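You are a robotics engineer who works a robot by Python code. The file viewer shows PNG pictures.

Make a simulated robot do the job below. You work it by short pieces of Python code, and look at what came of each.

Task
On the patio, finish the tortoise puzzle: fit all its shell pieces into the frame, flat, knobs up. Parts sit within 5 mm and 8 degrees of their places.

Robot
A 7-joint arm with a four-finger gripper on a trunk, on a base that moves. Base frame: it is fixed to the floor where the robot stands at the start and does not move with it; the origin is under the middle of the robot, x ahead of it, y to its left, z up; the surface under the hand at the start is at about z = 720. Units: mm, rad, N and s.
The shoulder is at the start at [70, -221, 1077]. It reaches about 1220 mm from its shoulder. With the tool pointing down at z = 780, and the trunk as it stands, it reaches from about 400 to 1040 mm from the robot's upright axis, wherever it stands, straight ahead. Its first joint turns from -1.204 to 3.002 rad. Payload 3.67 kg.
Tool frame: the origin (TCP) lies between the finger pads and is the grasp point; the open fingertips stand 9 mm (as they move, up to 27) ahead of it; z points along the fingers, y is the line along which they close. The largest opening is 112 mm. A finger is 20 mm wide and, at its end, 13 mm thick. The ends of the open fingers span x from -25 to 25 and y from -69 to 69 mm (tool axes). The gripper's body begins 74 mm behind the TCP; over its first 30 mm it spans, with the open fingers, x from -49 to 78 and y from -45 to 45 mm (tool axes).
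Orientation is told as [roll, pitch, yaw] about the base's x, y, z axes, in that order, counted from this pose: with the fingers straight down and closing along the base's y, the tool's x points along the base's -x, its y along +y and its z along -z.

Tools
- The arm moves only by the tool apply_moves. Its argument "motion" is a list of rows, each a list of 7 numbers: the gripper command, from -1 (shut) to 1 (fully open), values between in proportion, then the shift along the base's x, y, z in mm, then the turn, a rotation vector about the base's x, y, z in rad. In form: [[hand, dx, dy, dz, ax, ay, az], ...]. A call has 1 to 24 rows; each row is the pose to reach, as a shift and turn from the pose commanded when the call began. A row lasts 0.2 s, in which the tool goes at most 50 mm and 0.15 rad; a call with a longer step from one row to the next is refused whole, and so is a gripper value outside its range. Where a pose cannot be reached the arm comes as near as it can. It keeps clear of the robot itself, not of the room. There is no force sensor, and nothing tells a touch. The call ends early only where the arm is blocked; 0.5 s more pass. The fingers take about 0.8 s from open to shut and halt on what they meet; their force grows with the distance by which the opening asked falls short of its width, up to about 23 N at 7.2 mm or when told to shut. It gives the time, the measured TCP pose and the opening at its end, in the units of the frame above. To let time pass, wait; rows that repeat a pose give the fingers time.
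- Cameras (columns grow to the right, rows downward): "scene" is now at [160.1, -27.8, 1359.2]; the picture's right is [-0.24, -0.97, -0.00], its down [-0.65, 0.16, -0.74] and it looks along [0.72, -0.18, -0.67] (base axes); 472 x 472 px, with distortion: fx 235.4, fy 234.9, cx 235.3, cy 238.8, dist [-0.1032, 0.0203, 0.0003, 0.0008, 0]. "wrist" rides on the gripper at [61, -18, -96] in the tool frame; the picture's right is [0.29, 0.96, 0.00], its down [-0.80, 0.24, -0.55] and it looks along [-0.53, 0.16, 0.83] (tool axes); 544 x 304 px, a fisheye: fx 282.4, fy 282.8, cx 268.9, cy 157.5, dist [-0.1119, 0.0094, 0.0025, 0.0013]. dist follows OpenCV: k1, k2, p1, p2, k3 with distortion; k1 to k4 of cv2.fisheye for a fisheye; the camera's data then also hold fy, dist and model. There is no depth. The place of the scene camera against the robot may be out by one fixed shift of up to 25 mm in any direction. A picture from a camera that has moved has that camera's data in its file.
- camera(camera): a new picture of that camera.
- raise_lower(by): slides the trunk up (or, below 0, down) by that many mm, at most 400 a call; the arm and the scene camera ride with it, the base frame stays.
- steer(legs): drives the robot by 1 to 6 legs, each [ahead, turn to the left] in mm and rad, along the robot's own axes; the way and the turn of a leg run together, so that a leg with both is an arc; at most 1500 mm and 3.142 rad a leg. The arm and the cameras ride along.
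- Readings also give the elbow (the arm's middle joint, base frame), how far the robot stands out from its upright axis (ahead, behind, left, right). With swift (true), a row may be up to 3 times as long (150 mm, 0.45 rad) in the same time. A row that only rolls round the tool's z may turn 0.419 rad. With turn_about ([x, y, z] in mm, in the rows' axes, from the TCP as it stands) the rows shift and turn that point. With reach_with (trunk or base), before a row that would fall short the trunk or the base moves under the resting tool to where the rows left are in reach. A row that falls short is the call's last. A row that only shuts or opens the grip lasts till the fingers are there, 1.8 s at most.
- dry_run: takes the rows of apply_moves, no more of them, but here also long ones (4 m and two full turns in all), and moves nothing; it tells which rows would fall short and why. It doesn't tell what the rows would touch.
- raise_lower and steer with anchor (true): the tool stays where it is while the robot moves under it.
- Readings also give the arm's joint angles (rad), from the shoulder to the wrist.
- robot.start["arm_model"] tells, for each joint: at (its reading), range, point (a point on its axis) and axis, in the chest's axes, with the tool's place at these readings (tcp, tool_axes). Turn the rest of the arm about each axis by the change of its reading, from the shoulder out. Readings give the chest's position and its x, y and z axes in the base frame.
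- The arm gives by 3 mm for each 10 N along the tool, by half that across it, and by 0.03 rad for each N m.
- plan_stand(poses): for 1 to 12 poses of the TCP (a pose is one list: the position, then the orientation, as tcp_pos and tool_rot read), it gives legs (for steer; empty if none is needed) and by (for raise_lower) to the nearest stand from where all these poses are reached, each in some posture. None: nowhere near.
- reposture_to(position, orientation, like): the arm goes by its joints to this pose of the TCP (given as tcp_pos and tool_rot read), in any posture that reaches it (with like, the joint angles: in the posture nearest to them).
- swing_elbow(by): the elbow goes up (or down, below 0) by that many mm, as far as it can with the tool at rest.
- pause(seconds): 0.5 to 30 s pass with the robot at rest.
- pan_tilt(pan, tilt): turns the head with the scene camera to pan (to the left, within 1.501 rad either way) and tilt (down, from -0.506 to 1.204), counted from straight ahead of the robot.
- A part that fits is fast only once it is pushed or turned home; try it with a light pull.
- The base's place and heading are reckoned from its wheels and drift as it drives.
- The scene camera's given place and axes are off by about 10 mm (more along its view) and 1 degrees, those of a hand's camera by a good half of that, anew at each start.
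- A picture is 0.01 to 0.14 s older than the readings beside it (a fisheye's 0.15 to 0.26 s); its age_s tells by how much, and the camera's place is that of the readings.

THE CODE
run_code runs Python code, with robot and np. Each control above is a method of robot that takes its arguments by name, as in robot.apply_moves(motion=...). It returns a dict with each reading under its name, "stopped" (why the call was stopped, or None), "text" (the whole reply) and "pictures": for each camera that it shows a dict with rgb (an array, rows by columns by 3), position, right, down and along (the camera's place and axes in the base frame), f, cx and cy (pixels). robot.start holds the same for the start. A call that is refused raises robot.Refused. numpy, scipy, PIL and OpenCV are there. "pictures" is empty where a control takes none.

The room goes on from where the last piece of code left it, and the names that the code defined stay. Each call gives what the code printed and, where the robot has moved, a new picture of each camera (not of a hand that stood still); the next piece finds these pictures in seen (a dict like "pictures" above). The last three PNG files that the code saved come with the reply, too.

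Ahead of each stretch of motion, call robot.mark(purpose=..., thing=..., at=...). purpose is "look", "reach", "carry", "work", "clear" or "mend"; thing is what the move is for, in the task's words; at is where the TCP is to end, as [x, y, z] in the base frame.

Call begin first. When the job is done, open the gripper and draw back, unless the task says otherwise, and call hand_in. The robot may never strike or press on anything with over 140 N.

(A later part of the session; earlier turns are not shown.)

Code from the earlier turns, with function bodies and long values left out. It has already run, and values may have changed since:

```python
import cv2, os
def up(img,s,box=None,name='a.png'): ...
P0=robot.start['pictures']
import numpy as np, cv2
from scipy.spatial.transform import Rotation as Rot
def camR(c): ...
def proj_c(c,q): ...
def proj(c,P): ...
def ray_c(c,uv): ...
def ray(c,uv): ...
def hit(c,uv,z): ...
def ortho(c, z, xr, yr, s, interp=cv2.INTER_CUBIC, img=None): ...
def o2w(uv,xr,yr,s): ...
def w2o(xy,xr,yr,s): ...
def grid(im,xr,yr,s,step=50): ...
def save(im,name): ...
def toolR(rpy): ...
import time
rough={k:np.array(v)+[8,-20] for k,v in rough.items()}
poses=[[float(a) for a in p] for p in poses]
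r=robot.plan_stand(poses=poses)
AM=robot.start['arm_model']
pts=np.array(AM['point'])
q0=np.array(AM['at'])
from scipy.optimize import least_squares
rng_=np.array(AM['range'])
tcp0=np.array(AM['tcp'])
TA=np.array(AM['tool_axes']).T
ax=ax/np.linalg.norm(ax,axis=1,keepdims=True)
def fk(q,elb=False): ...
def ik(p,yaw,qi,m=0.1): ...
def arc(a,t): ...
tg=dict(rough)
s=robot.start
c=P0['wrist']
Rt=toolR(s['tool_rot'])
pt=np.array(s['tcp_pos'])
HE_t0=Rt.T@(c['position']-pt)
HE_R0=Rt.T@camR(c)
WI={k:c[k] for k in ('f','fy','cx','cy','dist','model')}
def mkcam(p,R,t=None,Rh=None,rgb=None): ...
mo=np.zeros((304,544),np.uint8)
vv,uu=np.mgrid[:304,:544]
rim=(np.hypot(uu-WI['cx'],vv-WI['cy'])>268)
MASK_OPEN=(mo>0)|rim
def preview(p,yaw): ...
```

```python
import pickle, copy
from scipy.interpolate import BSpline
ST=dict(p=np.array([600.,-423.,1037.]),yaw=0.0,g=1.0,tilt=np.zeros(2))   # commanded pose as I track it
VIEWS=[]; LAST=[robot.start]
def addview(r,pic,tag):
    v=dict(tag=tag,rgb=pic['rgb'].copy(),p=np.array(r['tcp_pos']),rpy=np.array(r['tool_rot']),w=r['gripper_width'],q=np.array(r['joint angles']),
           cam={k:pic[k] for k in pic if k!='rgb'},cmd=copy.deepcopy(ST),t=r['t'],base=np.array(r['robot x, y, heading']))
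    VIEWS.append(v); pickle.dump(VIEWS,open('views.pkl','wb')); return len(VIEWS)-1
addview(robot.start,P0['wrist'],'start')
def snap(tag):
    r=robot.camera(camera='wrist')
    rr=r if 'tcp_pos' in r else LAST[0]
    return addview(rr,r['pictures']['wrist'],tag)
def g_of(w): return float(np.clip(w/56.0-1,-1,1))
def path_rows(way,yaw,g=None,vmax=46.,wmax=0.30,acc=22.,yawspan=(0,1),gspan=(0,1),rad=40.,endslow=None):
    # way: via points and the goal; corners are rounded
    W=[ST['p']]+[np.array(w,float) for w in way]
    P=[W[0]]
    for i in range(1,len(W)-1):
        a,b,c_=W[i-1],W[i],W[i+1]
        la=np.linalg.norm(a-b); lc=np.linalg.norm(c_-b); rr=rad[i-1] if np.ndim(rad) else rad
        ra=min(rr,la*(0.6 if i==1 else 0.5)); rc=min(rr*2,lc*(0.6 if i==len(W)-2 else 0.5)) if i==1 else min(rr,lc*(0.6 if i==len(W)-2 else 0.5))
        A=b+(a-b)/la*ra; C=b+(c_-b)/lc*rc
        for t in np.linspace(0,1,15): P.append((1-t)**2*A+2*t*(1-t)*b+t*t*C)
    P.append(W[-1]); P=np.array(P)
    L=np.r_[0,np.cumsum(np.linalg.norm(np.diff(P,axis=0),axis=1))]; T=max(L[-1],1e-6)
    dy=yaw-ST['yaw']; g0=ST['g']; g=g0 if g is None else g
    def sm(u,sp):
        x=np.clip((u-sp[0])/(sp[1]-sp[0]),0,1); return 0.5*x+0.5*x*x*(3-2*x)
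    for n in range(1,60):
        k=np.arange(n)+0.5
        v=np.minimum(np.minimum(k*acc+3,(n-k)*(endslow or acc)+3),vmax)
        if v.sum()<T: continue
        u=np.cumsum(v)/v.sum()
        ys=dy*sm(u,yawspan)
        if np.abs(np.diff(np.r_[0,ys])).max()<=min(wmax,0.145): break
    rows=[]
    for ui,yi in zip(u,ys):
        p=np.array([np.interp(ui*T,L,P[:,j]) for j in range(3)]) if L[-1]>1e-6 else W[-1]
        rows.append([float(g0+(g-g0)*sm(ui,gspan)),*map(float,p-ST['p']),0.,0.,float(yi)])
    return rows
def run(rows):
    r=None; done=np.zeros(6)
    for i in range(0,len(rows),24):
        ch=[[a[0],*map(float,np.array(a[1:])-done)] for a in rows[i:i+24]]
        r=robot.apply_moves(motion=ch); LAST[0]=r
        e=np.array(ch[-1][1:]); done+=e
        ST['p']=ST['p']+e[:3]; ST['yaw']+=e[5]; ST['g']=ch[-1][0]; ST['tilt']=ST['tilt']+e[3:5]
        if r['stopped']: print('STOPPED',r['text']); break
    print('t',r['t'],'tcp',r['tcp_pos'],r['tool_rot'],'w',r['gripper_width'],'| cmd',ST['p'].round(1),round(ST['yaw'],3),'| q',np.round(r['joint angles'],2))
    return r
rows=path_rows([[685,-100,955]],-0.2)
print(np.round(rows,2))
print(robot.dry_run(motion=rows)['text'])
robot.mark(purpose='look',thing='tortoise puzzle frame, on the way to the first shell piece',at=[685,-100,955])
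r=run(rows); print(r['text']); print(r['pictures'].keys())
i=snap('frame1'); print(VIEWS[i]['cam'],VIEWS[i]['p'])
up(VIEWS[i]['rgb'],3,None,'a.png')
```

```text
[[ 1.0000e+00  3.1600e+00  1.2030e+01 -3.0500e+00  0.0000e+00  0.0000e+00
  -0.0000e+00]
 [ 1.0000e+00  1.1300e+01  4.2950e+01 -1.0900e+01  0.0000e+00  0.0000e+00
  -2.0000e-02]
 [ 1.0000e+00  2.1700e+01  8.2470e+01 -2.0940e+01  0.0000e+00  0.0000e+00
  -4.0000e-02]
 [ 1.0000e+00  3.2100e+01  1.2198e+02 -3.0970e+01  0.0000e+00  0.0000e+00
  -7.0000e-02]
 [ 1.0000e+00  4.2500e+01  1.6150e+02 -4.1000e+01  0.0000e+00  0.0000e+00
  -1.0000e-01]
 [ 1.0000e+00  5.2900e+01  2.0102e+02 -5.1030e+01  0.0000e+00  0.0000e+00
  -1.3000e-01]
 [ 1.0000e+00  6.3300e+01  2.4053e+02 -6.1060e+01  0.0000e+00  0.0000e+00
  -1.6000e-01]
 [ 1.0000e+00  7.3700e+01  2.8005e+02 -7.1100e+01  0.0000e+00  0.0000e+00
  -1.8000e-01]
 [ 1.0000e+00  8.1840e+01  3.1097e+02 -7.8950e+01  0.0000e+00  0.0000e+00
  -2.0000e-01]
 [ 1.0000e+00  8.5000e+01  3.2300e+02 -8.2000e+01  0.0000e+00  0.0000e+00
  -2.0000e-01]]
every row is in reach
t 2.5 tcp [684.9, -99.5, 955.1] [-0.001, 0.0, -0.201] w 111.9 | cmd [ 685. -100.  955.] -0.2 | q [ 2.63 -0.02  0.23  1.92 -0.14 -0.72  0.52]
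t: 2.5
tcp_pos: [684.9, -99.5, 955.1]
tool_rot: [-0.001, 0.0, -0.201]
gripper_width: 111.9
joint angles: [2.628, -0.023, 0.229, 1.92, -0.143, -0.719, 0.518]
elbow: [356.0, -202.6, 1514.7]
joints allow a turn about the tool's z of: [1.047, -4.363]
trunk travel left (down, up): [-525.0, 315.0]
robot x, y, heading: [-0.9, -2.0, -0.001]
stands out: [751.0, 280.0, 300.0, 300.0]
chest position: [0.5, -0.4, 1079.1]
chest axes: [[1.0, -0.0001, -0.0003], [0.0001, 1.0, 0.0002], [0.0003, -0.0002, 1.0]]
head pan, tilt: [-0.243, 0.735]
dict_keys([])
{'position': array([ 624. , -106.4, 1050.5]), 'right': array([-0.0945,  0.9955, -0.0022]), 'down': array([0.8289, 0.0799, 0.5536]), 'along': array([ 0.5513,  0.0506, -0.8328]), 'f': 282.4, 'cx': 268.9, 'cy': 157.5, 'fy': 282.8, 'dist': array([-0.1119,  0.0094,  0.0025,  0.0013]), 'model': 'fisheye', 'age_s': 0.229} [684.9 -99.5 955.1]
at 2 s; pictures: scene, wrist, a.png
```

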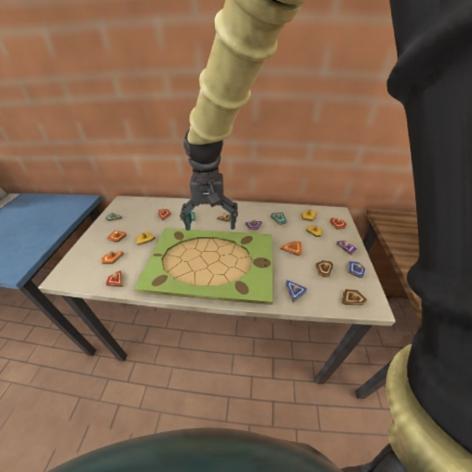

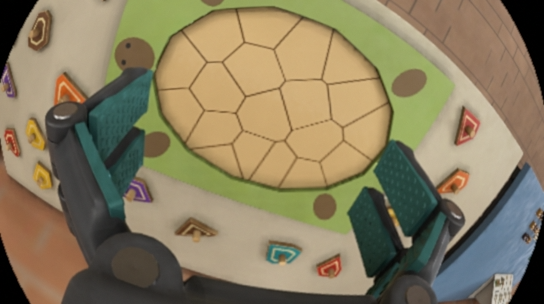

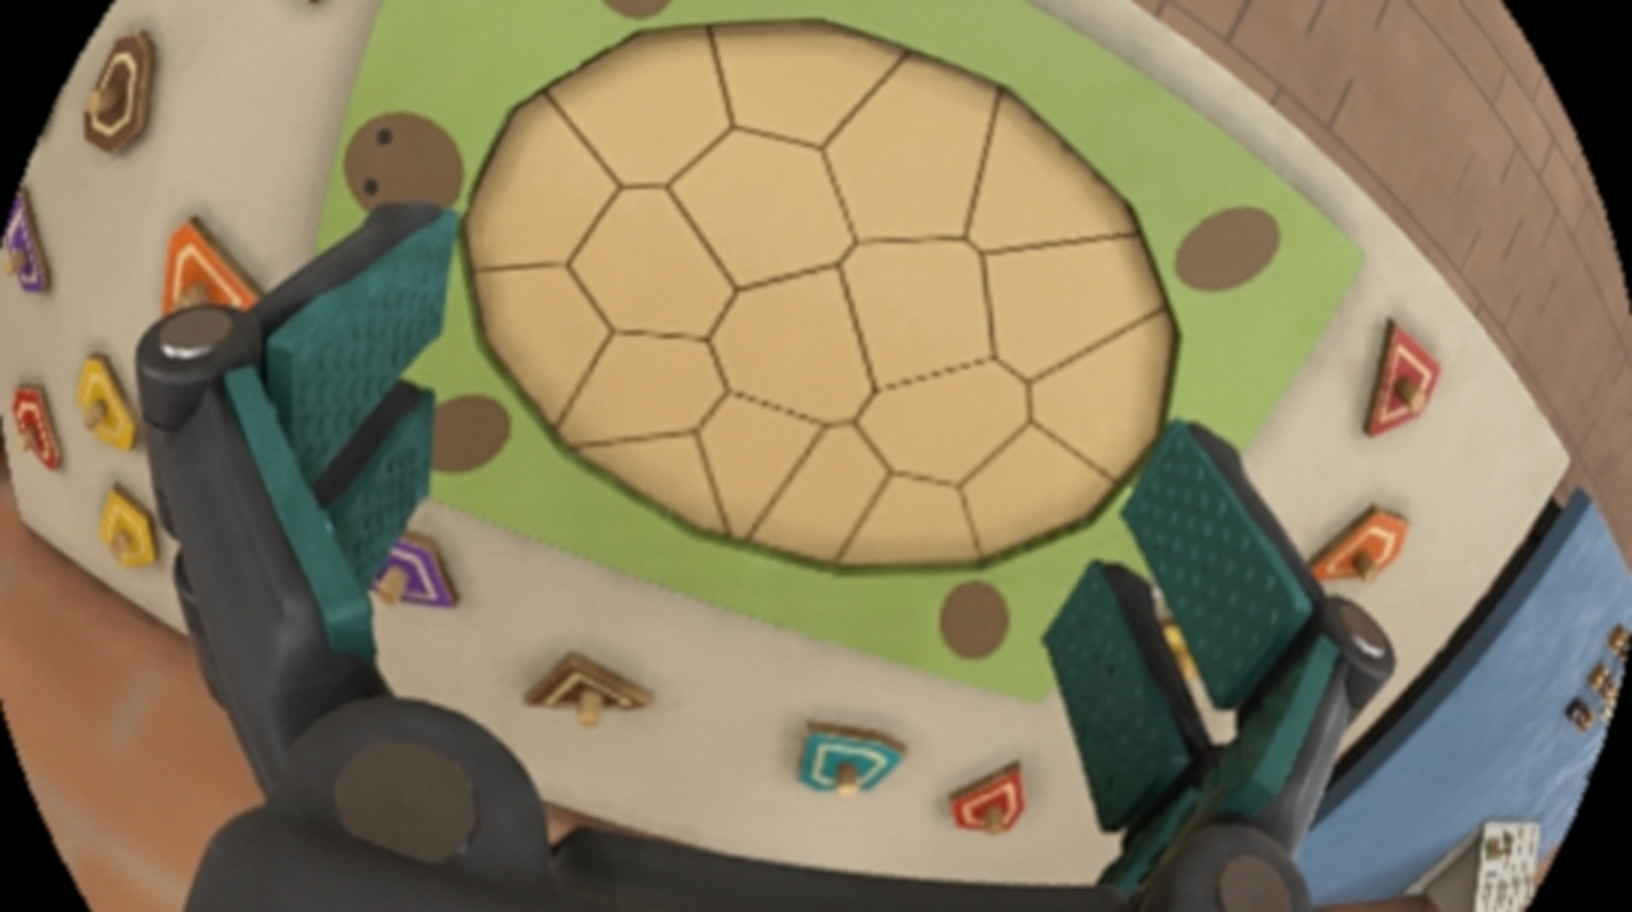

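```python
for k in range(3):
    r=robot.camera(camera='wrist'); c=r['pictures']['wrist']; print(list(r.keys()), r.get('tcp_pos'), c['position'],c['right'],c['along'],c['age_s'], np.abs(c['rgb'].astype(int)-VIEWS[1]['rgb']).mean())
print(r['text'])
print(seen['wrist']['position'])
for v in VIEWS:
    Rt=toolR(v['rpy']); print(Rt.T@(v['cam']['position']-v['p']), Rot.from_matrix((Rt.T@camR(v['cam']))@HE_R0.T).as_rotvec())
import json
for f in sorted(os.listdir('pics')):
    if 'wrist.json' in f: print(f,open('pics/'+f).read()[:200])
def vcam(v): 
    d=dict(v['cam']); d['rgb']=v['rgb']; return d
xr=(610,910); yr=(-260,120)
save(grid(ortho(vcam(VIEWS[1]),725,xr,yr,4),xr,yr,4,20),'a.png')
```

```text
['stopped', 'text', 'taken', 'pictures'] None [ 624.  -106.4 1050.5] [-0.0945  0.9955 -0.0022] [ 0.5513  0.0506 -0.8328] 0.229 10.455721104231166
['stopped', 'text', 'taken', 'pictures'] None [ 624.  -106.4 1050.5] [-0.0945  0.9955 -0.0022] [ 0.5513  0.0506 -0.8328] 0.229 17.771554921310628
['stopped', 'text', 'taken', 'pictures'] None [ 624.  -106.4 1050.5] [-0.0945  0.9955 -0.0022] [ 0.5513  0.0506 -0.8328] 0.229 7.640278315273478
taken
[ 624.  -106.4 1050.5]
[ 62.2221377  -18.23769086 -96.16227021] [0. 0. 0.]
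[ 58.29634563 -19.01511795 -95.38103258] [ 0.00186529 -0.00210636 -0.00359932]
000_wrist.json {"position": [537.9, -441.4, 1132.9], "right": [-0.2889, 0.9573, 0.0009], "down": [0.7975, 0.2401, 0.5534], "along": [0.5296, 0.1606, -0.8329], "f": 282.4, "cx": 268.9, "cy": 157.5, "fy": 282.8, "dist
001_wrist.json {"position": [537.9, -441.4, 1132.9], "right": [-0.2889, 0.9573, 0.0009], "down": [0.7975, 0.2401, 0.5534], "along": [0.5296, 0.1606, -0.8329], "f": 282.4, "cx": 268.9, "cy": 157.5, "fy": 282.8, "dist
022_wrist.json {"position": [537.9, -441.4, 1132.9], "right": [-0.2889, 0.9573, 0.0009], "down": [0.7975, 0.2401, 0.5534], "along": [0.5296, 0.1606, -0.8329], "f": 282.4, "cx": 268.9, "cy": 157.5, "fy": 282.8, "dist
025_wrist.json {"position": [624.0, -106.4, 1050.5], "right": [-0.0945, 0.9955, -0.0022], "down": [0.8289, 0.0799, 0.5536], "along": [0.5513, 0.0506, -0.8328], "f": 282.4, "cx": 268.9, "cy": 157.5, "fy": 282.8, "dis
026_wrist.json {"position": [624.0, -106.4, 1050.5], "right": [-0.0945, 0.9955, -0.0022], "down": [0.8289, 0.0799, 0.5536], "along": [0.5513, 0.0506, -0.8328], "f": 282.4, "cx": 268.9, "cy": 157.5, "fy": 282.8, "dis
027_wrist.json {"position": [624.0, -106.4, 1050.5], "right": [-0.0945, 0.9955, -0.0022], "down": [0.8289, 0.0799, 0.5536], "along": [0.5513, 0.0506, -0.8328], "f": 282.4, "cx": 268.9, "cy": 157.5, "fy": 282.8, "dis
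028_wrist.json {"position": [624.0, -106.4, 1050.5], "right": [-0.0945, 0.9955, -0.0022], "down": [0.8289, 0.0799, 0.5536], "along": [0.5513, 0.0506, -0.8328], "f": 282.4, "cx": 268.9, "cy": 157.5, "fy": 282.8, "dis
029_wrist.json {"position": [624.0, -106.4, 1050.5], "right": [-0.0945, 0.9955, -0.0022], "down": [0.8289, 0.0799, 0.5536], "along": [0.5513, 0.0506, -0.8328], "f": 282.4, "cx": 268.9, "cy": 157.5, "fy": 282.8, "dis
at 2 s; pictures: a.png
```

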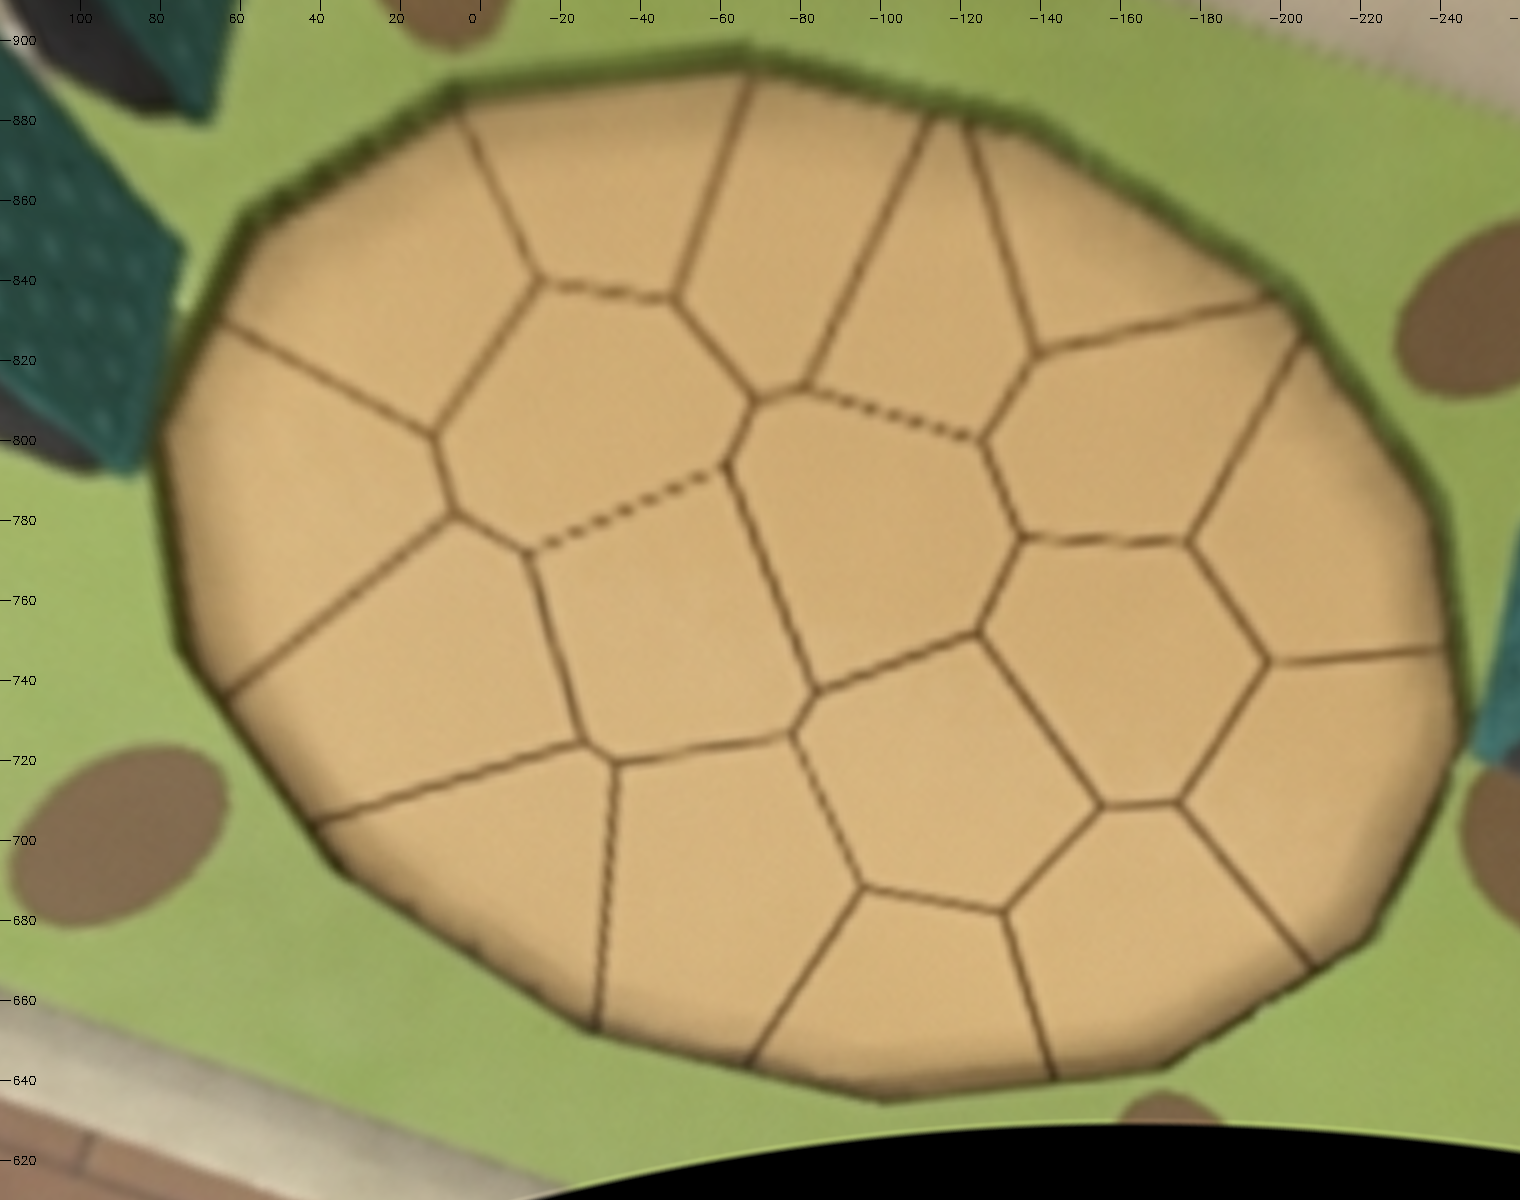

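```python
from scipy.ndimage import map_coordinates, gaussian_filter1d
vpx=dict(a=(540,283),b=(676,299),c=(757,401),d=(804,387),e=(727,465),f=(529,553),g=(455,515),h=(433,437),i=(984,440),j=(1037,354),k=(1022,538),l=(1187,542),m=(978,632),n=(817,692),o=(792,735),p=(617,764),q=(582,741),r=(863,888),s=(1003,912),t=(1101,806),u=(1179,802),v=(1268,662),
 B1=(457,108),B2=(752,75),B3=(934,116),B4=(967,125),B5=(1276,298),B6=(1304,338),B7=(1447,650),B8=(1314,970),B9=(1055,1080),B10=(747,1068),B11=(597,1030),B12=(316,824),B13=(224,699),B14=(219,320))
VN=list(vpx); VI={k:i for i,k in enumerate(VN)}
VX=np.array([o2w(vpx[k],(610,910),(-260,120),4) for k in VN])
EDG=[e.split('-') for e in 'a-b b-c c-d c-e e-f f-g g-h h-a d-i i-j i-k k-l k-m m-n n-e n-o o-p p-q q-f o-r r-s s-t t-m t-u u-v v-l a-B1 b-B2 d-B3 j-B4 j-B5 l-B6 v-B7 u-B8 s-B9 r-B10 p-B11 q-B12 g-B13 h-B14'.split()]
EDG=np.array([[VI[a],VI[b]] for a,b in EDG])
RIM0=o2w([(455,107),(750,75),(1025,137),(1283,302),(1432,510),(1457,730),(1368,935),(1163,1067),(885,1100),(592,1028),(340,868),(190,645),(163,435),(260,235)],(610,910),(-260,120),4)
def snap(tag,n=4):
    ims=[]
    for k in range(n):
        pic=robot.camera(camera='wrist')['pictures']['wrist']; ims.append(pic['rgb'].astype(np.float32))
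    m=np.mean(ims,0); pic=dict(pic); pic['rgb']=np.clip(m+.5,0,255).astype(np.uint8)
    return addview(LAST[0],pic,tag)
i=snap('frame1',6); VIEWS[1]=VIEWS.pop(i)
HE=dict(t=np.array([60.6,-18.4,-95.9]),R=HE_R0.copy())
def vcam(v,he=None,d=None):
    he=he or HE; d=v.get('d',np.zeros(6)) if d is None else d
    R=Rot.from_rotvec(d[3:]).as_matrix()@toolR(v['rpy'])
    return mkcam(v['p']+d[:3],R,he['t'],he['R'],v['rgb'])
def profiles(img,uv,nrm,R,step=0.25):
    s=np.arange(-R,R+1e-6,step); tn=np.stack([-nrm[:,1],nrm[:,0]],1); out=0
    for a in (-0.7,0,0.7):
        q=uv[:,None]+nrm[:,None]*s[None,:,None]+a*tn[:,None]
        out=out+cv2.remap(img,q[...,0].astype(np.float32),q[...,1].astype(np.float32),cv2.INTER_CUBIC)
    return s,out/3
def peak(s,sc):
    j=np.argmax(sc[:,1:-1],1)+1; n=np.arange(len(sc)); a,b,c_=sc[n,j-1],sc[n,j],sc[n,j+1]
    ok=(b>=a)&(b>=c_); den=np.where(a-2*b+c_<-1e-9,a-2*b+c_,-1e-9)
    return s[j]+np.clip(0.5*(a-c_)/den,-1,1)*(s[1]-s[0]),np.where(ok,b,0)
def normals(c,P,T):
    uv=proj(c,P); t=proj(c,P+T*0.1)-uv; t/=np.linalg.norm(t,axis=1,keepdims=True)+1e-12
    return uv,np.stack([-t[:,1],t[:,0]],1)
def visible(uv,mask,m=3):
    ok=(uv[:,0]>m)&(uv[:,0]<543-m)&(uv[:,1]>m)&(uv[:,1]<303-m)
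    iu=np.clip(np.round(uv).astype(int),0,[543,303]); return ok&~mask[iu[:,1],iu[:,0]]
def dil(m,k): return cv2.dilate(m.astype(np.uint8),cv2.getStructuringElement(cv2.MORPH_ELLIPSE,(2*k+1,2*k+1)))>0
def meas_ridge(img,uv,nrm,R,sign,sig=0.8):
    s,pr=profiles(img,uv,nrm,R+3)
    sc=-sign*gaussian_filter1d(pr,sig/0.25,axis=1,order=2,mode='nearest')*16
    k=np.abs(s)<=R; off,a=peak(s[k],sc[:,k]); return uv+nrm*off[:,None],a
def meas_step(img,uv,nrm,R,sig=0.6):
    s,pr=profiles(img,uv,nrm,R+2.5)
    sc=gaussian_filter1d(pr,sig/0.25,axis=1,order=1,mode='nearest')*4
    k=np.abs(s)<=R; off,a=peak(s[k],sc[:,k]); return uv+nrm*off[:,None],a
def lum(v): return v['rgb'].astype(np.float32).mean(2)
def edge_samples(VX,step=2.0,m=3.5):
    E=[];U=[]
    for e,(a,b) in enumerate(EDG):
        L=np.linalg.norm(VX[a]-VX[b]); mb=m+(3 if VN[b][0]=='B' else 0)
        u=np.arange(m,L-mb+1e-6,step)/L; E+= [e]*len(u); U+=list(u)
    return np.array(E),np.array(U)
def line_pts(VX,z,E,U):
    A=VX[EDG[E,0]];B=VX[EDG[E,1]]; T=B-A
    return np.c_[A+T*U[:,None],np.full(len(U),z)],np.c_[T/np.linalg.norm(T,axis=1,keepdims=True),np.zeros(len(U))]
def meas_lines(v,c,VX,z,R,mask):
    E,U=edge_samples(VX); P,T=line_pts(VX,z,E,U); uv,n=normals(c,P,T); ok=visible(uv,mask)
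    if ok.sum()==0: return None
    m,a=meas_ridge(np.log(lum(v)+5),uv[ok],n[ok],R,-1); g=a>0.03
    return dict(E=E[ok][g],U=U[ok][g],m=m[g],n=n[ok][g])
def res_lines(o,c,VX,z):
    P,_=line_pts(VX,z,o['E'],o['U']); return ((proj(c,P)-o['m'])*o['n']).sum(1)
ZF=725.
v=VIEWS[1]; MO=dil(MASK_OPEN,3)
for R in (3,2,1.5):
    c=vcam(v); o=meas_lines(v,c,VX,ZF,R,MO); V0=VX.copy()
    r=least_squares(lambda x: np.r_[res_lines(o,c,x.reshape(-1,2),ZF),0.05*(x-V0.ravel())],VX.ravel(),loss='soft_l1',f_scale=0.3); VX=r.x.reshape(-1,2)
    print(len(o['E']),np.std(res_lines(o,c,VX,ZF)))
# view 0 against it
v=VIEWS[0]; c=vcam(v)
ims=[]
for z in (725,730):
    im=ortho(c,z,(610,910),(-260,120),2).copy()
    for a,b in EDG: cv2.line(im,*[tuple(np.round(w2o(VX[k],(610,910),(-260,120),2)).astype(int)) for k in (a,b)],(255,0,0),1)
    ims.append(im)
save(np.hstack(ims),'a.png')
up(VIEWS[1]['rgb'],6,(20,50,180,250),'b.png')
up(VIEWS[1]['rgb'],6,(330,110,490,300),'c.png')
```

```text
715 0.10384987834572919
718 0.10316709621295536
719 0.10290612243176461
at 2 s; pictures: a.png, b.png, c.png
```

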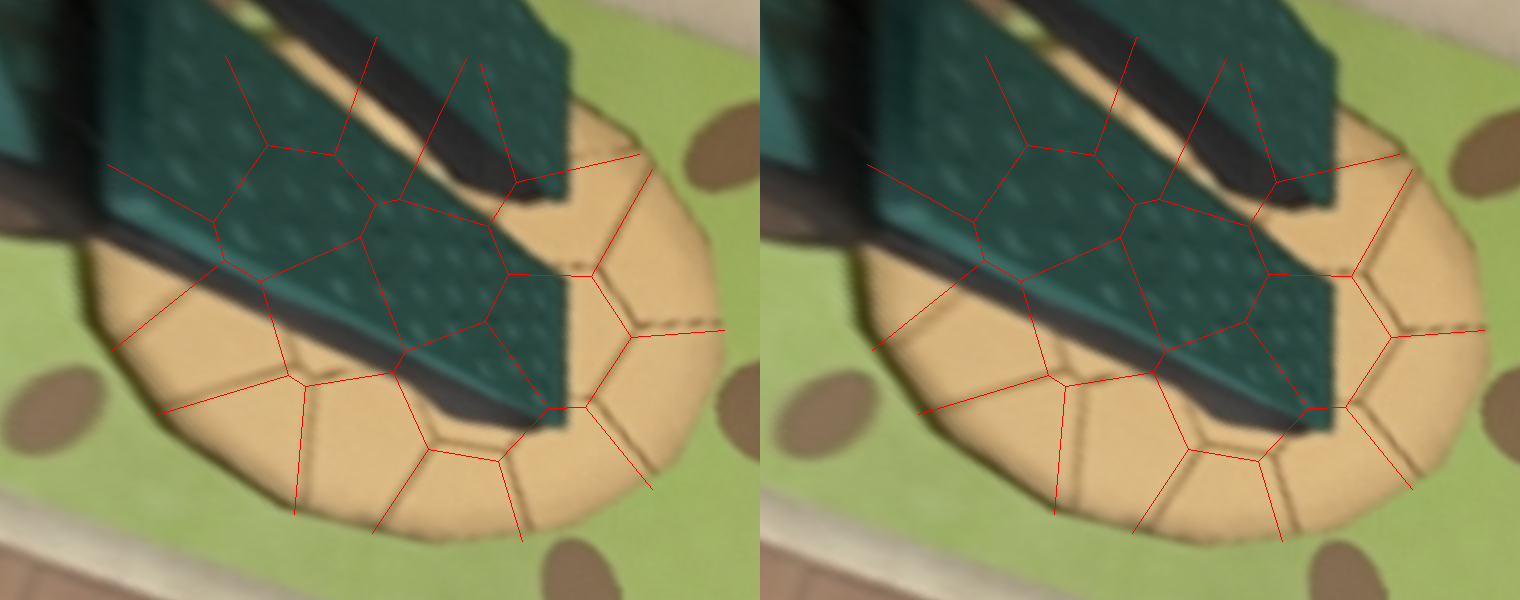

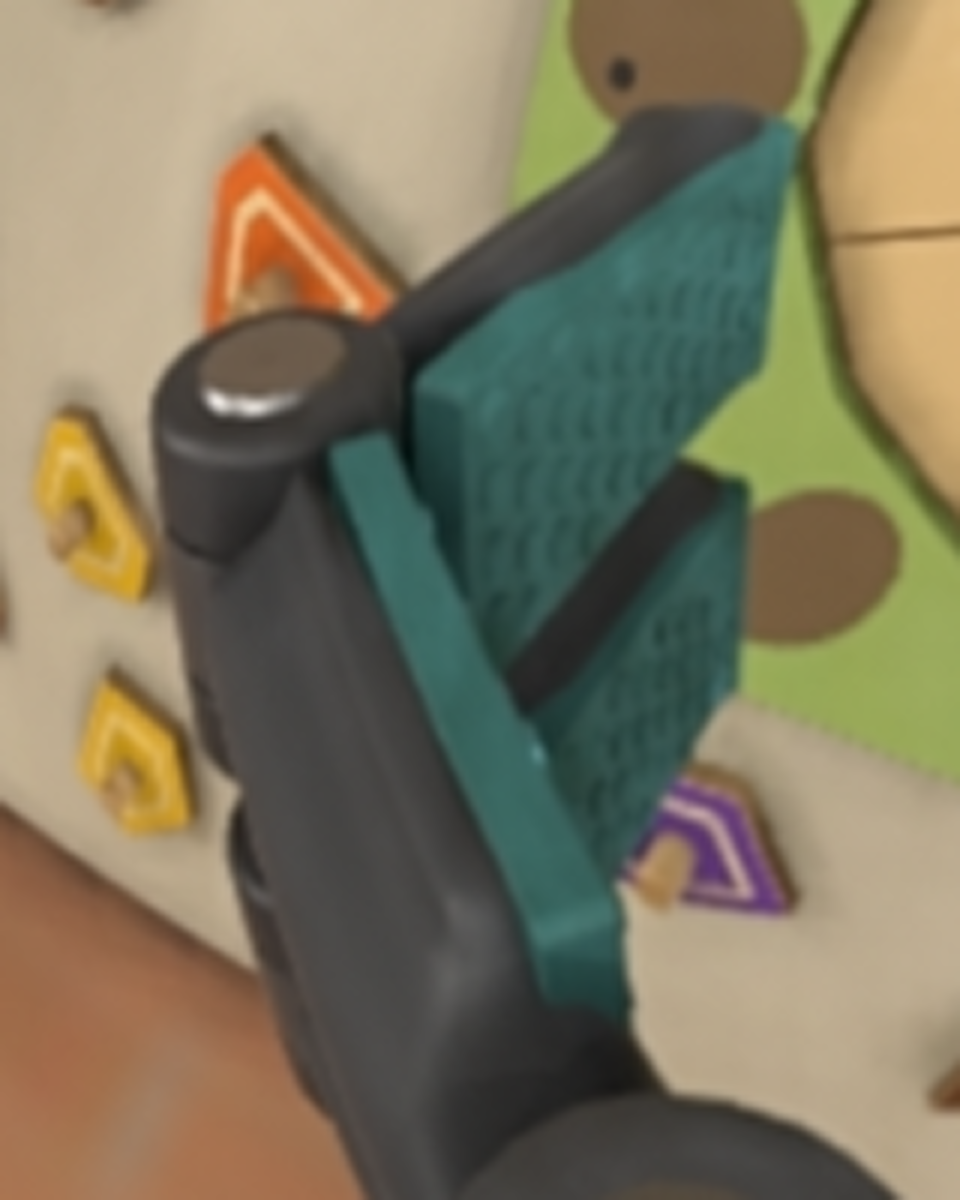

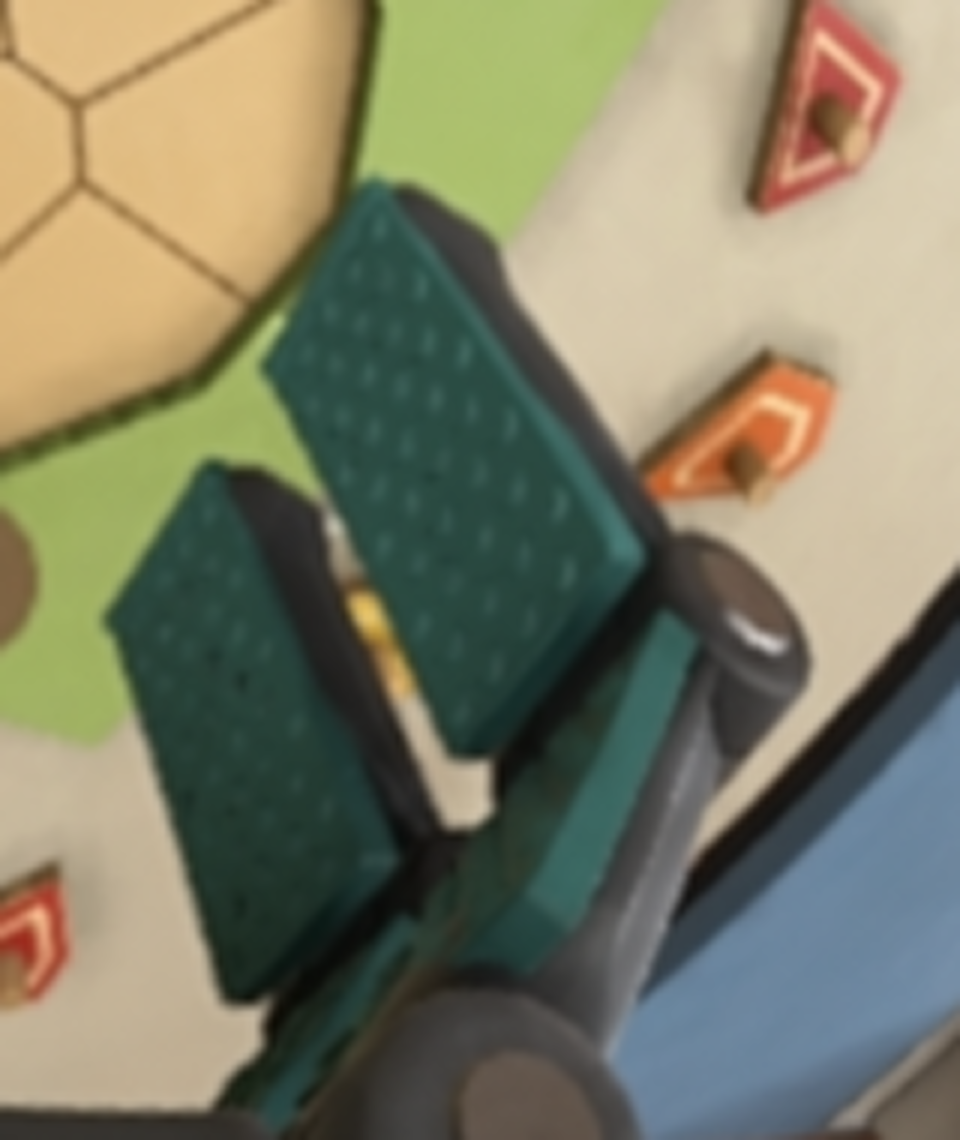

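```python
def ngon(prm,n=14):
    cx,cy,a,b,th,ph=prm; k=ph+np.arange(n)*2*np.pi/n
    q=np.stack([a*np.cos(k),b*np.sin(k)],1); return q@np.array([[np.cos(th),np.sin(th)],[-np.sin(th),np.cos(th)]])+[cx,cy]
RIMccw=RIM0[::-1]
best=None
for ph in np.arange(14)*2*np.pi/14:
    r=least_squares(lambda x:(ngon(x)-RIMccw).ravel(),[760,-85,160,120,1.25,ph])
    if best is None or r.cost<best.cost: best=r
print(best.x,np.abs(best.fun).max(), best.fun.reshape(-1,2).round(1))
def crop(c,xy,z,h=55,s=3):
    return ortho(c,z,(xy[0]-h,xy[0]+h),(xy[1]-h,xy[1]+h),s)
def tile(ims,n):
    ims=list(ims)
    while len(ims)%n: ims.append(np.zeros_like(ims[0]))
    return np.vstack([np.hstack(ims[i:i+n]) for i in range(0,len(ims),n)])
def lab(im,t): im=np.ascontiguousarray(im); cv2.putText(im,t,(3,14),0,0.5,(0,0,0),1,cv2.LINE_AA); return im
ims=[]
for k,vi in (('blueR2',0),('brownR1',0),('blueR1',0),('orangeR',0),('yellowR2',0),('yellowR1',0),('tealR',0),('purpleT',0),('brownT',1),('tealT',1),('redT',1),('redL',1),('orangeL2',1),('redR',1),('purpleR',1)):
    ims.append(lab(crop(vcam(VIEWS[vi]),rough[k],728),k))
save(tile(ims,5),'a.png')
```

```text
[ 763.91071429  -83.03571428 -168.19990935 -122.91962596    1.248169
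    2.81636014] 3.0254634723546587 [[ 0.6  0.8]
 [ 1.3  0.9]
 [-3.  -0.2]
 [-0.5 -1.3]
 [ 0.4 -0.1]
 [ 1.3  0.6]
 [ 1.2  1. ]
 [ 0.   0.4]
 [-2.  -1.8]
 [-0.2 -0.1]
 [ 1.1  1.3]
 [-1.1 -1.5]
 [ 0.6  2.3]
 [ 0.4 -2.3]]
at 2 s; pictures: a.png
```

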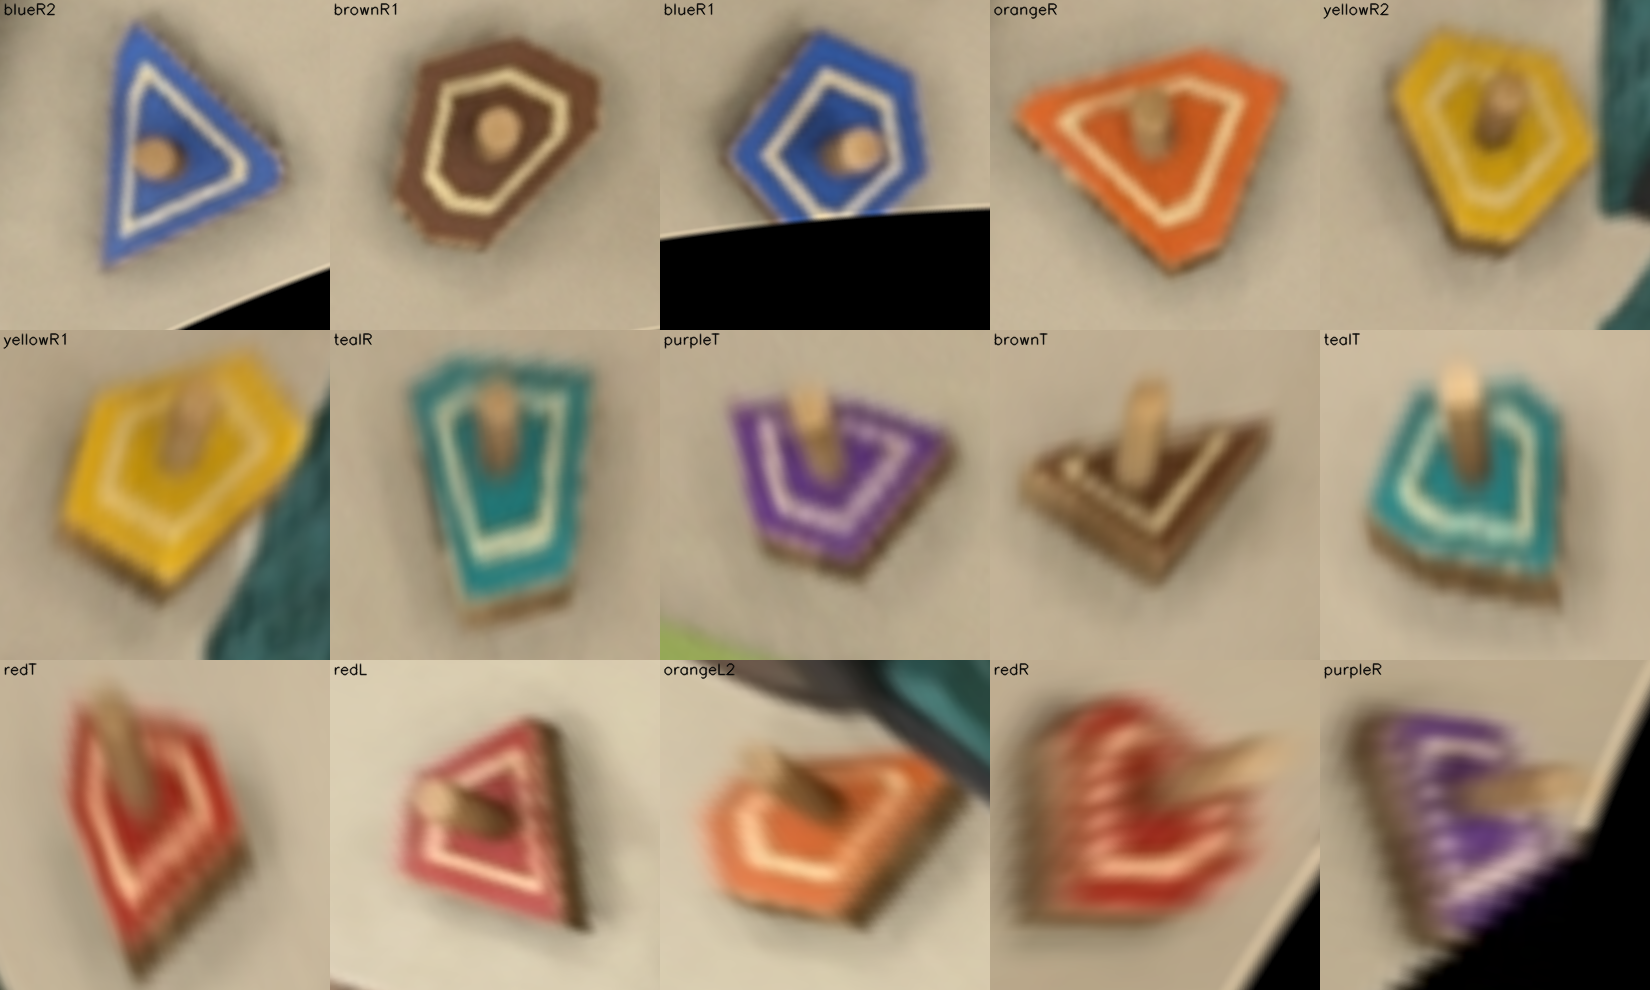

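```python
RIM=RIMccw.copy(); ZT=733.
def poly_samples(poly,step=2.0,m=2.5):
    E=[];U=[]
    for e in range(len(poly)):
        L=np.linalg.norm(poly[(e+1)%len(poly)]-poly[e])
        if L<2*m+0.5: continue
        n=max(1,int((L-2*m)/step)+1); u=(np.linspace(m,L-m,n) if n>1 else np.array([L/2]))/L; E+=[e]*len(u); U+=list(u)
    return np.array(E,int),np.array(U)
def poly_pts(poly,z,E,U):
    A=poly[E];B=poly[(E+1)%len(poly)];T=B-A
    return np.c_[A+T*U[:,None],np.full(len(U),z)],np.c_[T/np.linalg.norm(T,axis=1,keepdims=True),np.zeros(len(U))]
def outn(c,P,T):
    # picture normal that points out of a ccw polygon
    uv,n=normals(c,P,T); O=np.c_[T[:,1],-T[:,0],np.zeros(len(T))]
    sg=np.sign(((proj(c,P+0.1*O)-uv)*n).sum(1)); return uv,n*sg[:,None]
def area(p): return 0.5*np.sum(p[:,0]*np.roll(p[:,1],-1)-p[:,1]*np.roll(p[:,0],-1))
def centroid(p):
    q=np.roll(p,-1,0); w=p[:,0]*q[:,1]-p[:,1]*q[:,0]; return ((p+q)*w[:,None]).sum(0)/(3*w.sum())
print(area(RIM))
def meas_rim(v,c,RIM,z,R,mask,which):
    E,U=poly_samples(RIM,2.5,4); P,T=poly_pts(RIM,z,E,U); uv,n=outn(c,P,T); ok=visible(uv,mask)
    wall=((c['position']-P)[:,:2]*np.c_[-T[:,1],T[:,0]]).sum(1)/(c['position'][2]-z)*8*282/np.linalg.norm(P-c['position'],axis=1) # px of wall seen
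    f=v['rgb'].astype(np.float32)
    if which=='top':
        ok&=(wall>2.0)|(wall<-1.0); img=f[...,1]; 
        if ok.sum()==0: return None
        m,a=meas_step(img,uv[ok],n[ok],R); m2,a2=meas_step(3*(f[...,1]-f[...,0]),uv[ok],n[ok],R)
        hid=wall[ok]<0; m[hid]=m2[hid]; a[hid]=a2[hid]
    else:
        ok&=wall>2.0; img=-f[...,0]
        if ok.sum()==0: return None
        m,a=meas_step(img,uv[ok],n[ok],R)
    g=a>6
    return dict(E=E[ok][g],U=U[ok][g],m=m[g],n=n[ok][g])
def res_poly(o,c,poly,z):
    P,_=poly_pts(poly,z,o['E'],o['U']); return ((proj(c,P)-o['m'])*o['n']).sum(1)
v=VIEWS[1]; c=vcam(v)
for R in (3,2,1.5):
    ot=meas_rim(v,c,RIM,ZT,R,MO,'top'); ob=meas_rim(v,c,RIM,ZF,R,MO,'bot'); x0=np.r_[RIM.ravel(),ZT]
    f=lambda x: np.r_[res_poly(ot,c,x[:-1].reshape(-1,2),x[-1]),res_poly(ob,c,x[:-1].reshape(-1,2),ZF),0.1*(x-x0)]
    r=least_squares(f,x0,loss='soft_l1',f_scale=0.3); RIM=r.x[:-1].reshape(-1,2); ZT=r.x[-1]; print(ZT,np.std(r.fun),len(r.fun),np.unique(ot['E']))
r=least_squares(lambda x:(ngon(x)-RIM).ravel(),best.x); print(r.x,r.fun.reshape(-1,2).round(1).T)
def inset(p,g):
    # convex ccw polygon, every side moved in by g (number or per side)
    g=np.broadcast_to(g,(len(p),)); out=p.copy()
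    if np.any(g<0): out=centroid(p)+(p-centroid(p))*3
    for e in range(len(p)):
        t=p[(e+1)%len(p)]-p[e]; t/=np.linalg.norm(t); n=np.array([-t[1],t[0]]); out=clip(out,n,n@p[e]+g[e])
    return out
def clip(p,n,d):
    s=p@n-d; out=[]
    for i in range(len(p)):
        j=(i+1)%len(p)
        if s[i]>=-1e-9: out.append(p[i])
        if (s[i]>1e-9 and s[j]<-1e-9) or (s[i]<-1e-9 and s[j]>1e-9): out.append(p[i]+(p[j]-p[i])*s[i]/(s[i]-s[j]))
    return np.array(out)
CD={1:'B14 h a B1',2:'B1 a b B2',3:'B2 b c d B3',4:'B3 d i j B4',5:'B4 j B5',6:'B5 j i k l B6',7:'B6 l v B7',8:'B7 v u B8',9:'B8 u t s B9',10:'B9 s r B10',11:'B10 r o p B11',12:'B11 p q B12',13:'B12 q f g B13',14:'B13 g h B14',
    15:'a h g f e c b a',16:'e f q p o n e',17:'c e n m k i d c',18:'n o r s t m n',19:'k m t u v l k'}
def cells(VX,RIM,g=0.,gr=None):
    gr=g if gr is None else gr
    out={}; base=inset(RIM,gr)
    for k,s in CD.items():
        ids=[VI[a] for a in s.split()]; cen=VX[ids].mean(0); p=base.copy()
        for a,b in zip(ids[:-1],ids[1:]):
            t=VX[b]-VX[a]; t/=np.linalg.norm(t); n=np.array([-t[1],t[0]])
            if n@(cen-VX[a])<0: n=-n
            p=clip(p,n,n@VX[a]+g)
        out[k]=p
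    return out
CELL=cells(VX,RIM)
xr=(610,910); yr=(-260,120); im=ortho(c,ZF,xr,yr,3).copy()
for k,p in CELL.items():
    cv2.polylines(im,[np.round(w2o(p,xr,yr,3)*16).astype(np.int32)],True,(255,0,0),1,cv2.LINE_AA,4)
    cv2.putText(im,str(k),tuple(w2o(centroid(p),xr,yr,3).astype(int)),0,0.8,(0,0,0),2)
    print(k,centroid(p).round(1),round(area(p)),np.linalg.norm(np.roll(p,-1,0)-p,axis=1).round(1))
save(im,'a.png')
```

```text
62797.09375
734.861293746187 0.1919753761433669 344 [ 0  1  8  9 10 11 12 13]
734.9082017395262 0.19865539637374355 346 [ 0  1  8  9 10 11 12 13]
734.9142462870828 0.1990802379189087 350 [ 0  1  8  9 10 11 12 13]
[ 762.47293787  -82.24024994 -167.86185114 -120.88608097    1.24469691
    2.81929309] [[ 1.1  1.  -3.1 -0.3  0.9  1.6  1.  -0.9 -3.5  2.3  0.8 -0.2 -0.8  0.2]
 [ 0.3  0.6 -1.1 -1.4 -0.   0.8  1.6  1.3 -3.2 -0.2  0.4  0.6 -0.2  0.6]]
1 [838.   22.8] 3551 [23.  60.4 47.  46.6 58.7]
2 [863.2 -31.7] 2708 [ 3.6 68.5  2.2 46.6 34.  59.5]
3 [850.6 -76.9] 2978 [45.8 59.5 32.2 12.3 74.4]
4 [ 831.6 -112.1] 2639 [ 9.5 74.4 46.5 25.9 58.9]
5 [ 843.8 -152.1] 1984 [72.3 16.4 58.9 60.9]
6 [ 800.7 -163. ] 3215 [10.8  1.  60.9 25.9 26.1 41.8 58.6]
7 [ 773.8 -209. ] 3177 [33.1 55.5 58.6 36.4 44.1]
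8 [ 710.2 -209.6] 3387 [19.2 54.6 17.4 44.1 41.8 52.2]
9 [ 672.1 -163.7] 3288 [29.9 41.8 52.2 18.8 36.4 41.4]
10 [ 657.5 -106.2] 2532 [36.1 40.1 41.4 35.4 50.4]
11 [684.6 -58. ] 3897 [ 0.7 39.3 50.4 42.3 44.5 63.6]
12 [692.7  -4.7] 2760 [11.8 73.9 63.6 10.2 68.7]
13 [738.4  17.3] 3962 [39.2 68.7 48.9 20.9 71.9]
14 [783.3  49.5] 3958 [30.8 52.4 16.5 71.9 19.9 60.4]
15 [803.9 -25.6] 3581 [47.  19.9 20.9 54.5 18.2 32.2 34. ]
16 [750.7 -46.6] 3540 [54.5 48.9 10.2 44.5 12.  61.1]
17 [774.9 -96.3] 3731 [18.2 61.1 43.2 25.8 26.1 46.5 12.3]
18 [ 712.8 -114.3] 3445 [12.  42.3 35.4 36.4 53.8 43.2]
19 [ 742.3 -159.6] 3310 [25.8 53.8 18.8 41.8 36.4 41.8]
at 2 s; pictures: a.png
```

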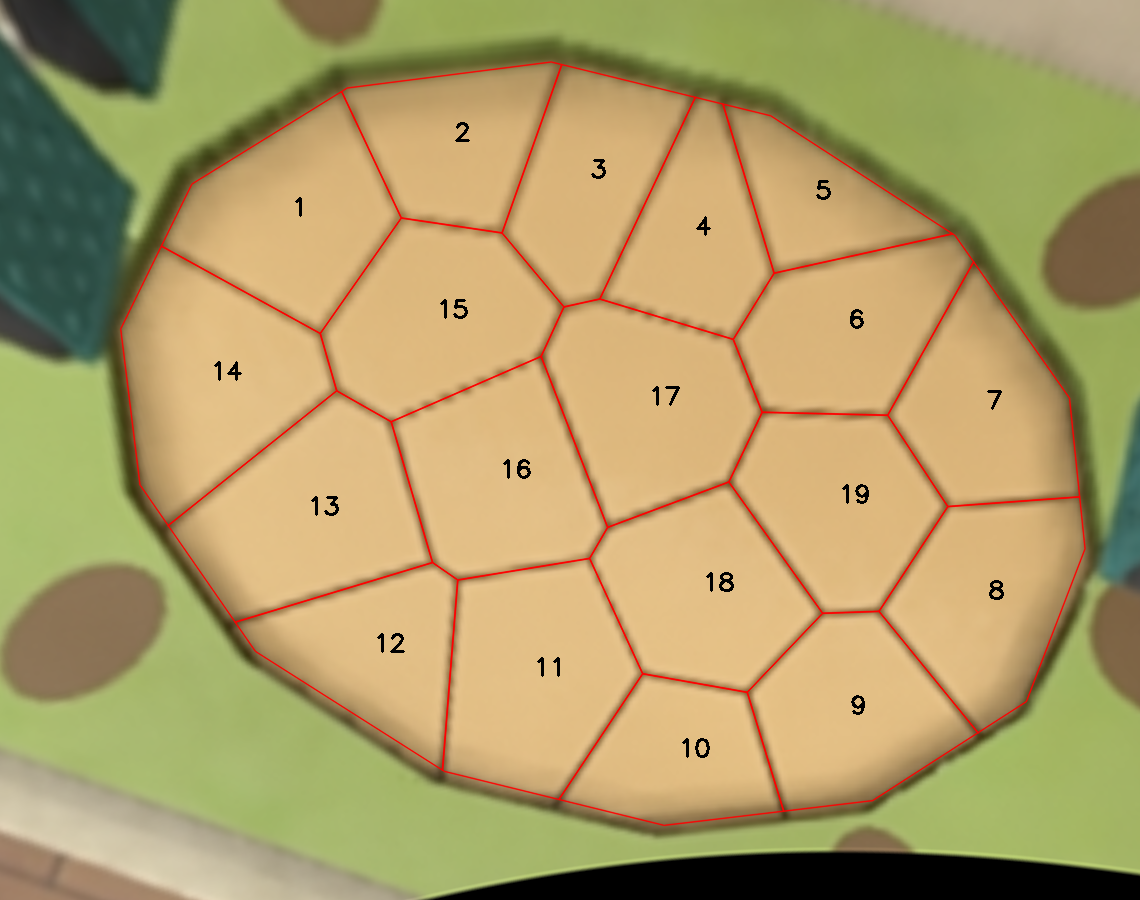

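```python
from scipy.ndimage import gaussian_filter
def R2(a): return np.array([[np.cos(a),-np.sin(a)],[np.sin(a),np.cos(a)]])
ZP=729.; RS=0.66; GAP=1.0
def shapes(g=None):
    C=cells(VX,RIM,GAP if g is None else g); return {k:p-centroid(p) for k,p in C.items()},{k:centroid(p) for k,p in C.items()}
SH,CC=shapes()
def match(c,xy,z,mask=None,ks=None,rng=14,top=3,sig=1.5):
    h=50; s=2; xr=(xy[0]-h,xy[0]+h); yr=(xy[1]-h,xy[1]+h)
    f=c['rgb'].astype(np.float32); L=ortho(c,z,xr,yr,s,img=f[...,1]*0.6+f[...,2]*0.4)
    a=sig*s; xx=gaussian_filter(L,a,order=(2,0)); yy=gaussian_filter(L,a,order=(0,2)); xy_=gaussian_filter(L,a,order=(1,1))
    if mask is not None:
        m=ortho(c,z,xr,yr,s,cv2.INTER_NEAREST,img=(~mask).astype(np.float32)); xx*=m;yy*=m;xy_*=m
    sc=np.percentile(np.abs(xx+yy),97); out=[]
    for k in (ks or SH):
        p=SH[k]*RS; E,U=poly_samples(p,1.5,0.5); P,T=poly_pts(p,0,E,U); b=(-9,)
        for th in np.radians(np.arange(-180,180,4)):
            q=P[:,:2]@R2(th).T; t=T[:,:2]@R2(th).T; iv=np.round(-q[:,0]*s).astype(int)+100; iu=np.round(-q[:,1]*s).astype(int)+100
            acc=0; d=rng*s
            ok=(iv-d>=0)&(iv+d<200)&(iu-d>=0)&(iu+d<200)
            ga=np.round(np.arctan2(t[:,1],t[:,0]),3)
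            for gv in np.unique(ga):
                n=(-np.sin(gv),np.cos(gv)); resp=np.tanh(-(n[0]**2*xx+2*n[0]*n[1]*xy_+n[1]**2*yy)/sc)
                for j in np.where((ga==gv)&ok)[0]: acc=acc+resp[iv[j]-d:iv[j]+d+1,iu[j]-d:iu[j]+d+1]
            acc=acc/len(q); j=np.unravel_index(np.argmax(acc),acc.shape)
            if acc[j]>b[0]: b=(float(acc[j]),k,th,np.array(xy)-(np.array(j)-d)/s)
        out.append(b)
    out.sort(key=lambda b:-b[0]); return out[:top]
t0=time.time(); M={}
for k,vi in (('blueR2',0),('brownR1',0),('blueR1',0),('orangeR',0),('yellowR2',0),('yellowR1',0),('tealR',0),('purpleT',0),('brownT',1),('tealT',1),('redT',1),('redL',1),('orangeL2',1),('redR',1),('purpleR',1)):
    M[k]=match(vcam(VIEWS[vi]),rough[k],729,dil(MASK_OPEN,1)); print(k,[(b[1],round(b[0],2),round(np.degrees(b[2])),b[3].round()) for b in M[k]],round(time.time()-t0))
```

```text
blueR2 [(12, 0.77, -60, array([ 566., -347.])), (2, 0.52, -164, array([ 564., -348.])), (10, 0.49, -92, array([ 566., -346.]))] 5
brownR1 [(15, 0.73, 24, array([ 630., -490.])), (19, 0.61, 100, array([ 630., -490.])), (8, 0.51, -24, array([ 630., -489.]))] 9
blueR1 [(18, 0.6, 108, array([ 596., -600.])), (1, 0.52, -104, array([ 594., -602.])), (9, 0.51, 16, array([ 596., -602.]))] 14
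orangeR [(14, 0.72, -84, array([ 756., -422.])), (8, 0.54, 120, array([ 757., -422.])), (7, 0.54, 72, array([ 757., -422.]))] 18
yellowR2 [(19, 0.54, -12, array([ 832., -556.])), (7, 0.44, 172, array([ 832., -556.])), (9, 0.41, 120, array([ 830., -554.]))] 22
yellowR1 [(11, 0.59, 140, array([ 942., -584.])), (15, 0.47, 16, array([ 941., -583.])), (9, 0.46, 24, array([ 939., -582.]))] 27
tealR [(13, 0.66, 68, array([ 955., -440.])), (6, 0.51, 88, array([ 951., -438.])), (8, 0.5, -144, array([ 952., -438.]))] 31
purpleT [(10, 0.63, 176, array([ 930., -315.])), (2, 0.56, -20, array([ 930., -314.])), (17, 0.49, -112, array([ 935., -316.]))] 35
brownT [(5, 0.44, 40, array([1004., -204.])), (16, 0.44, 124, array([1012., -204.])), (7, 0.38, -68, array([1008., -204.]))] 39
tealT [(9, 0.62, -40, array([1054.,  -41.])), (1, 0.54, 32, array([1055.,  -40.])), (13, 0.52, -132, array([1060.,  -42.]))] 43
redT [(7, 0.53, 164, array([1106.,   70.])), (10, 0.42, -76, array([1106.,   70.])), (2, 0.4, 100, array([1104.,   70.]))] 46
redL [(2, 0.65, -88, array([746., 240.])), (12, 0.55, 16, array([746., 242.])), (10, 0.55, 104, array([746., 238.]))] 50
orangeL2 [(17, 0.48, -112, array([868., 269.])), (6, 0.47, -12, array([862., 268.])), (15, 0.45, 12, array([867., 268.]))] 54
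redR [(19, 0.4, -40, array([ 848., -678.])), (17, 0.4, -24, array([ 848., -678.])), (14, 0.38, 112, array([ 848., -682.]))] 59
purpleR [(10, 0.16, -172, array([ 713., -618.])), (18, 0.16, -56, array([ 714., -626.])), (19, 0.15, -68, array([ 714., -622.]))] 63
at 2 s; pictures: none, as the robot has not moved
```

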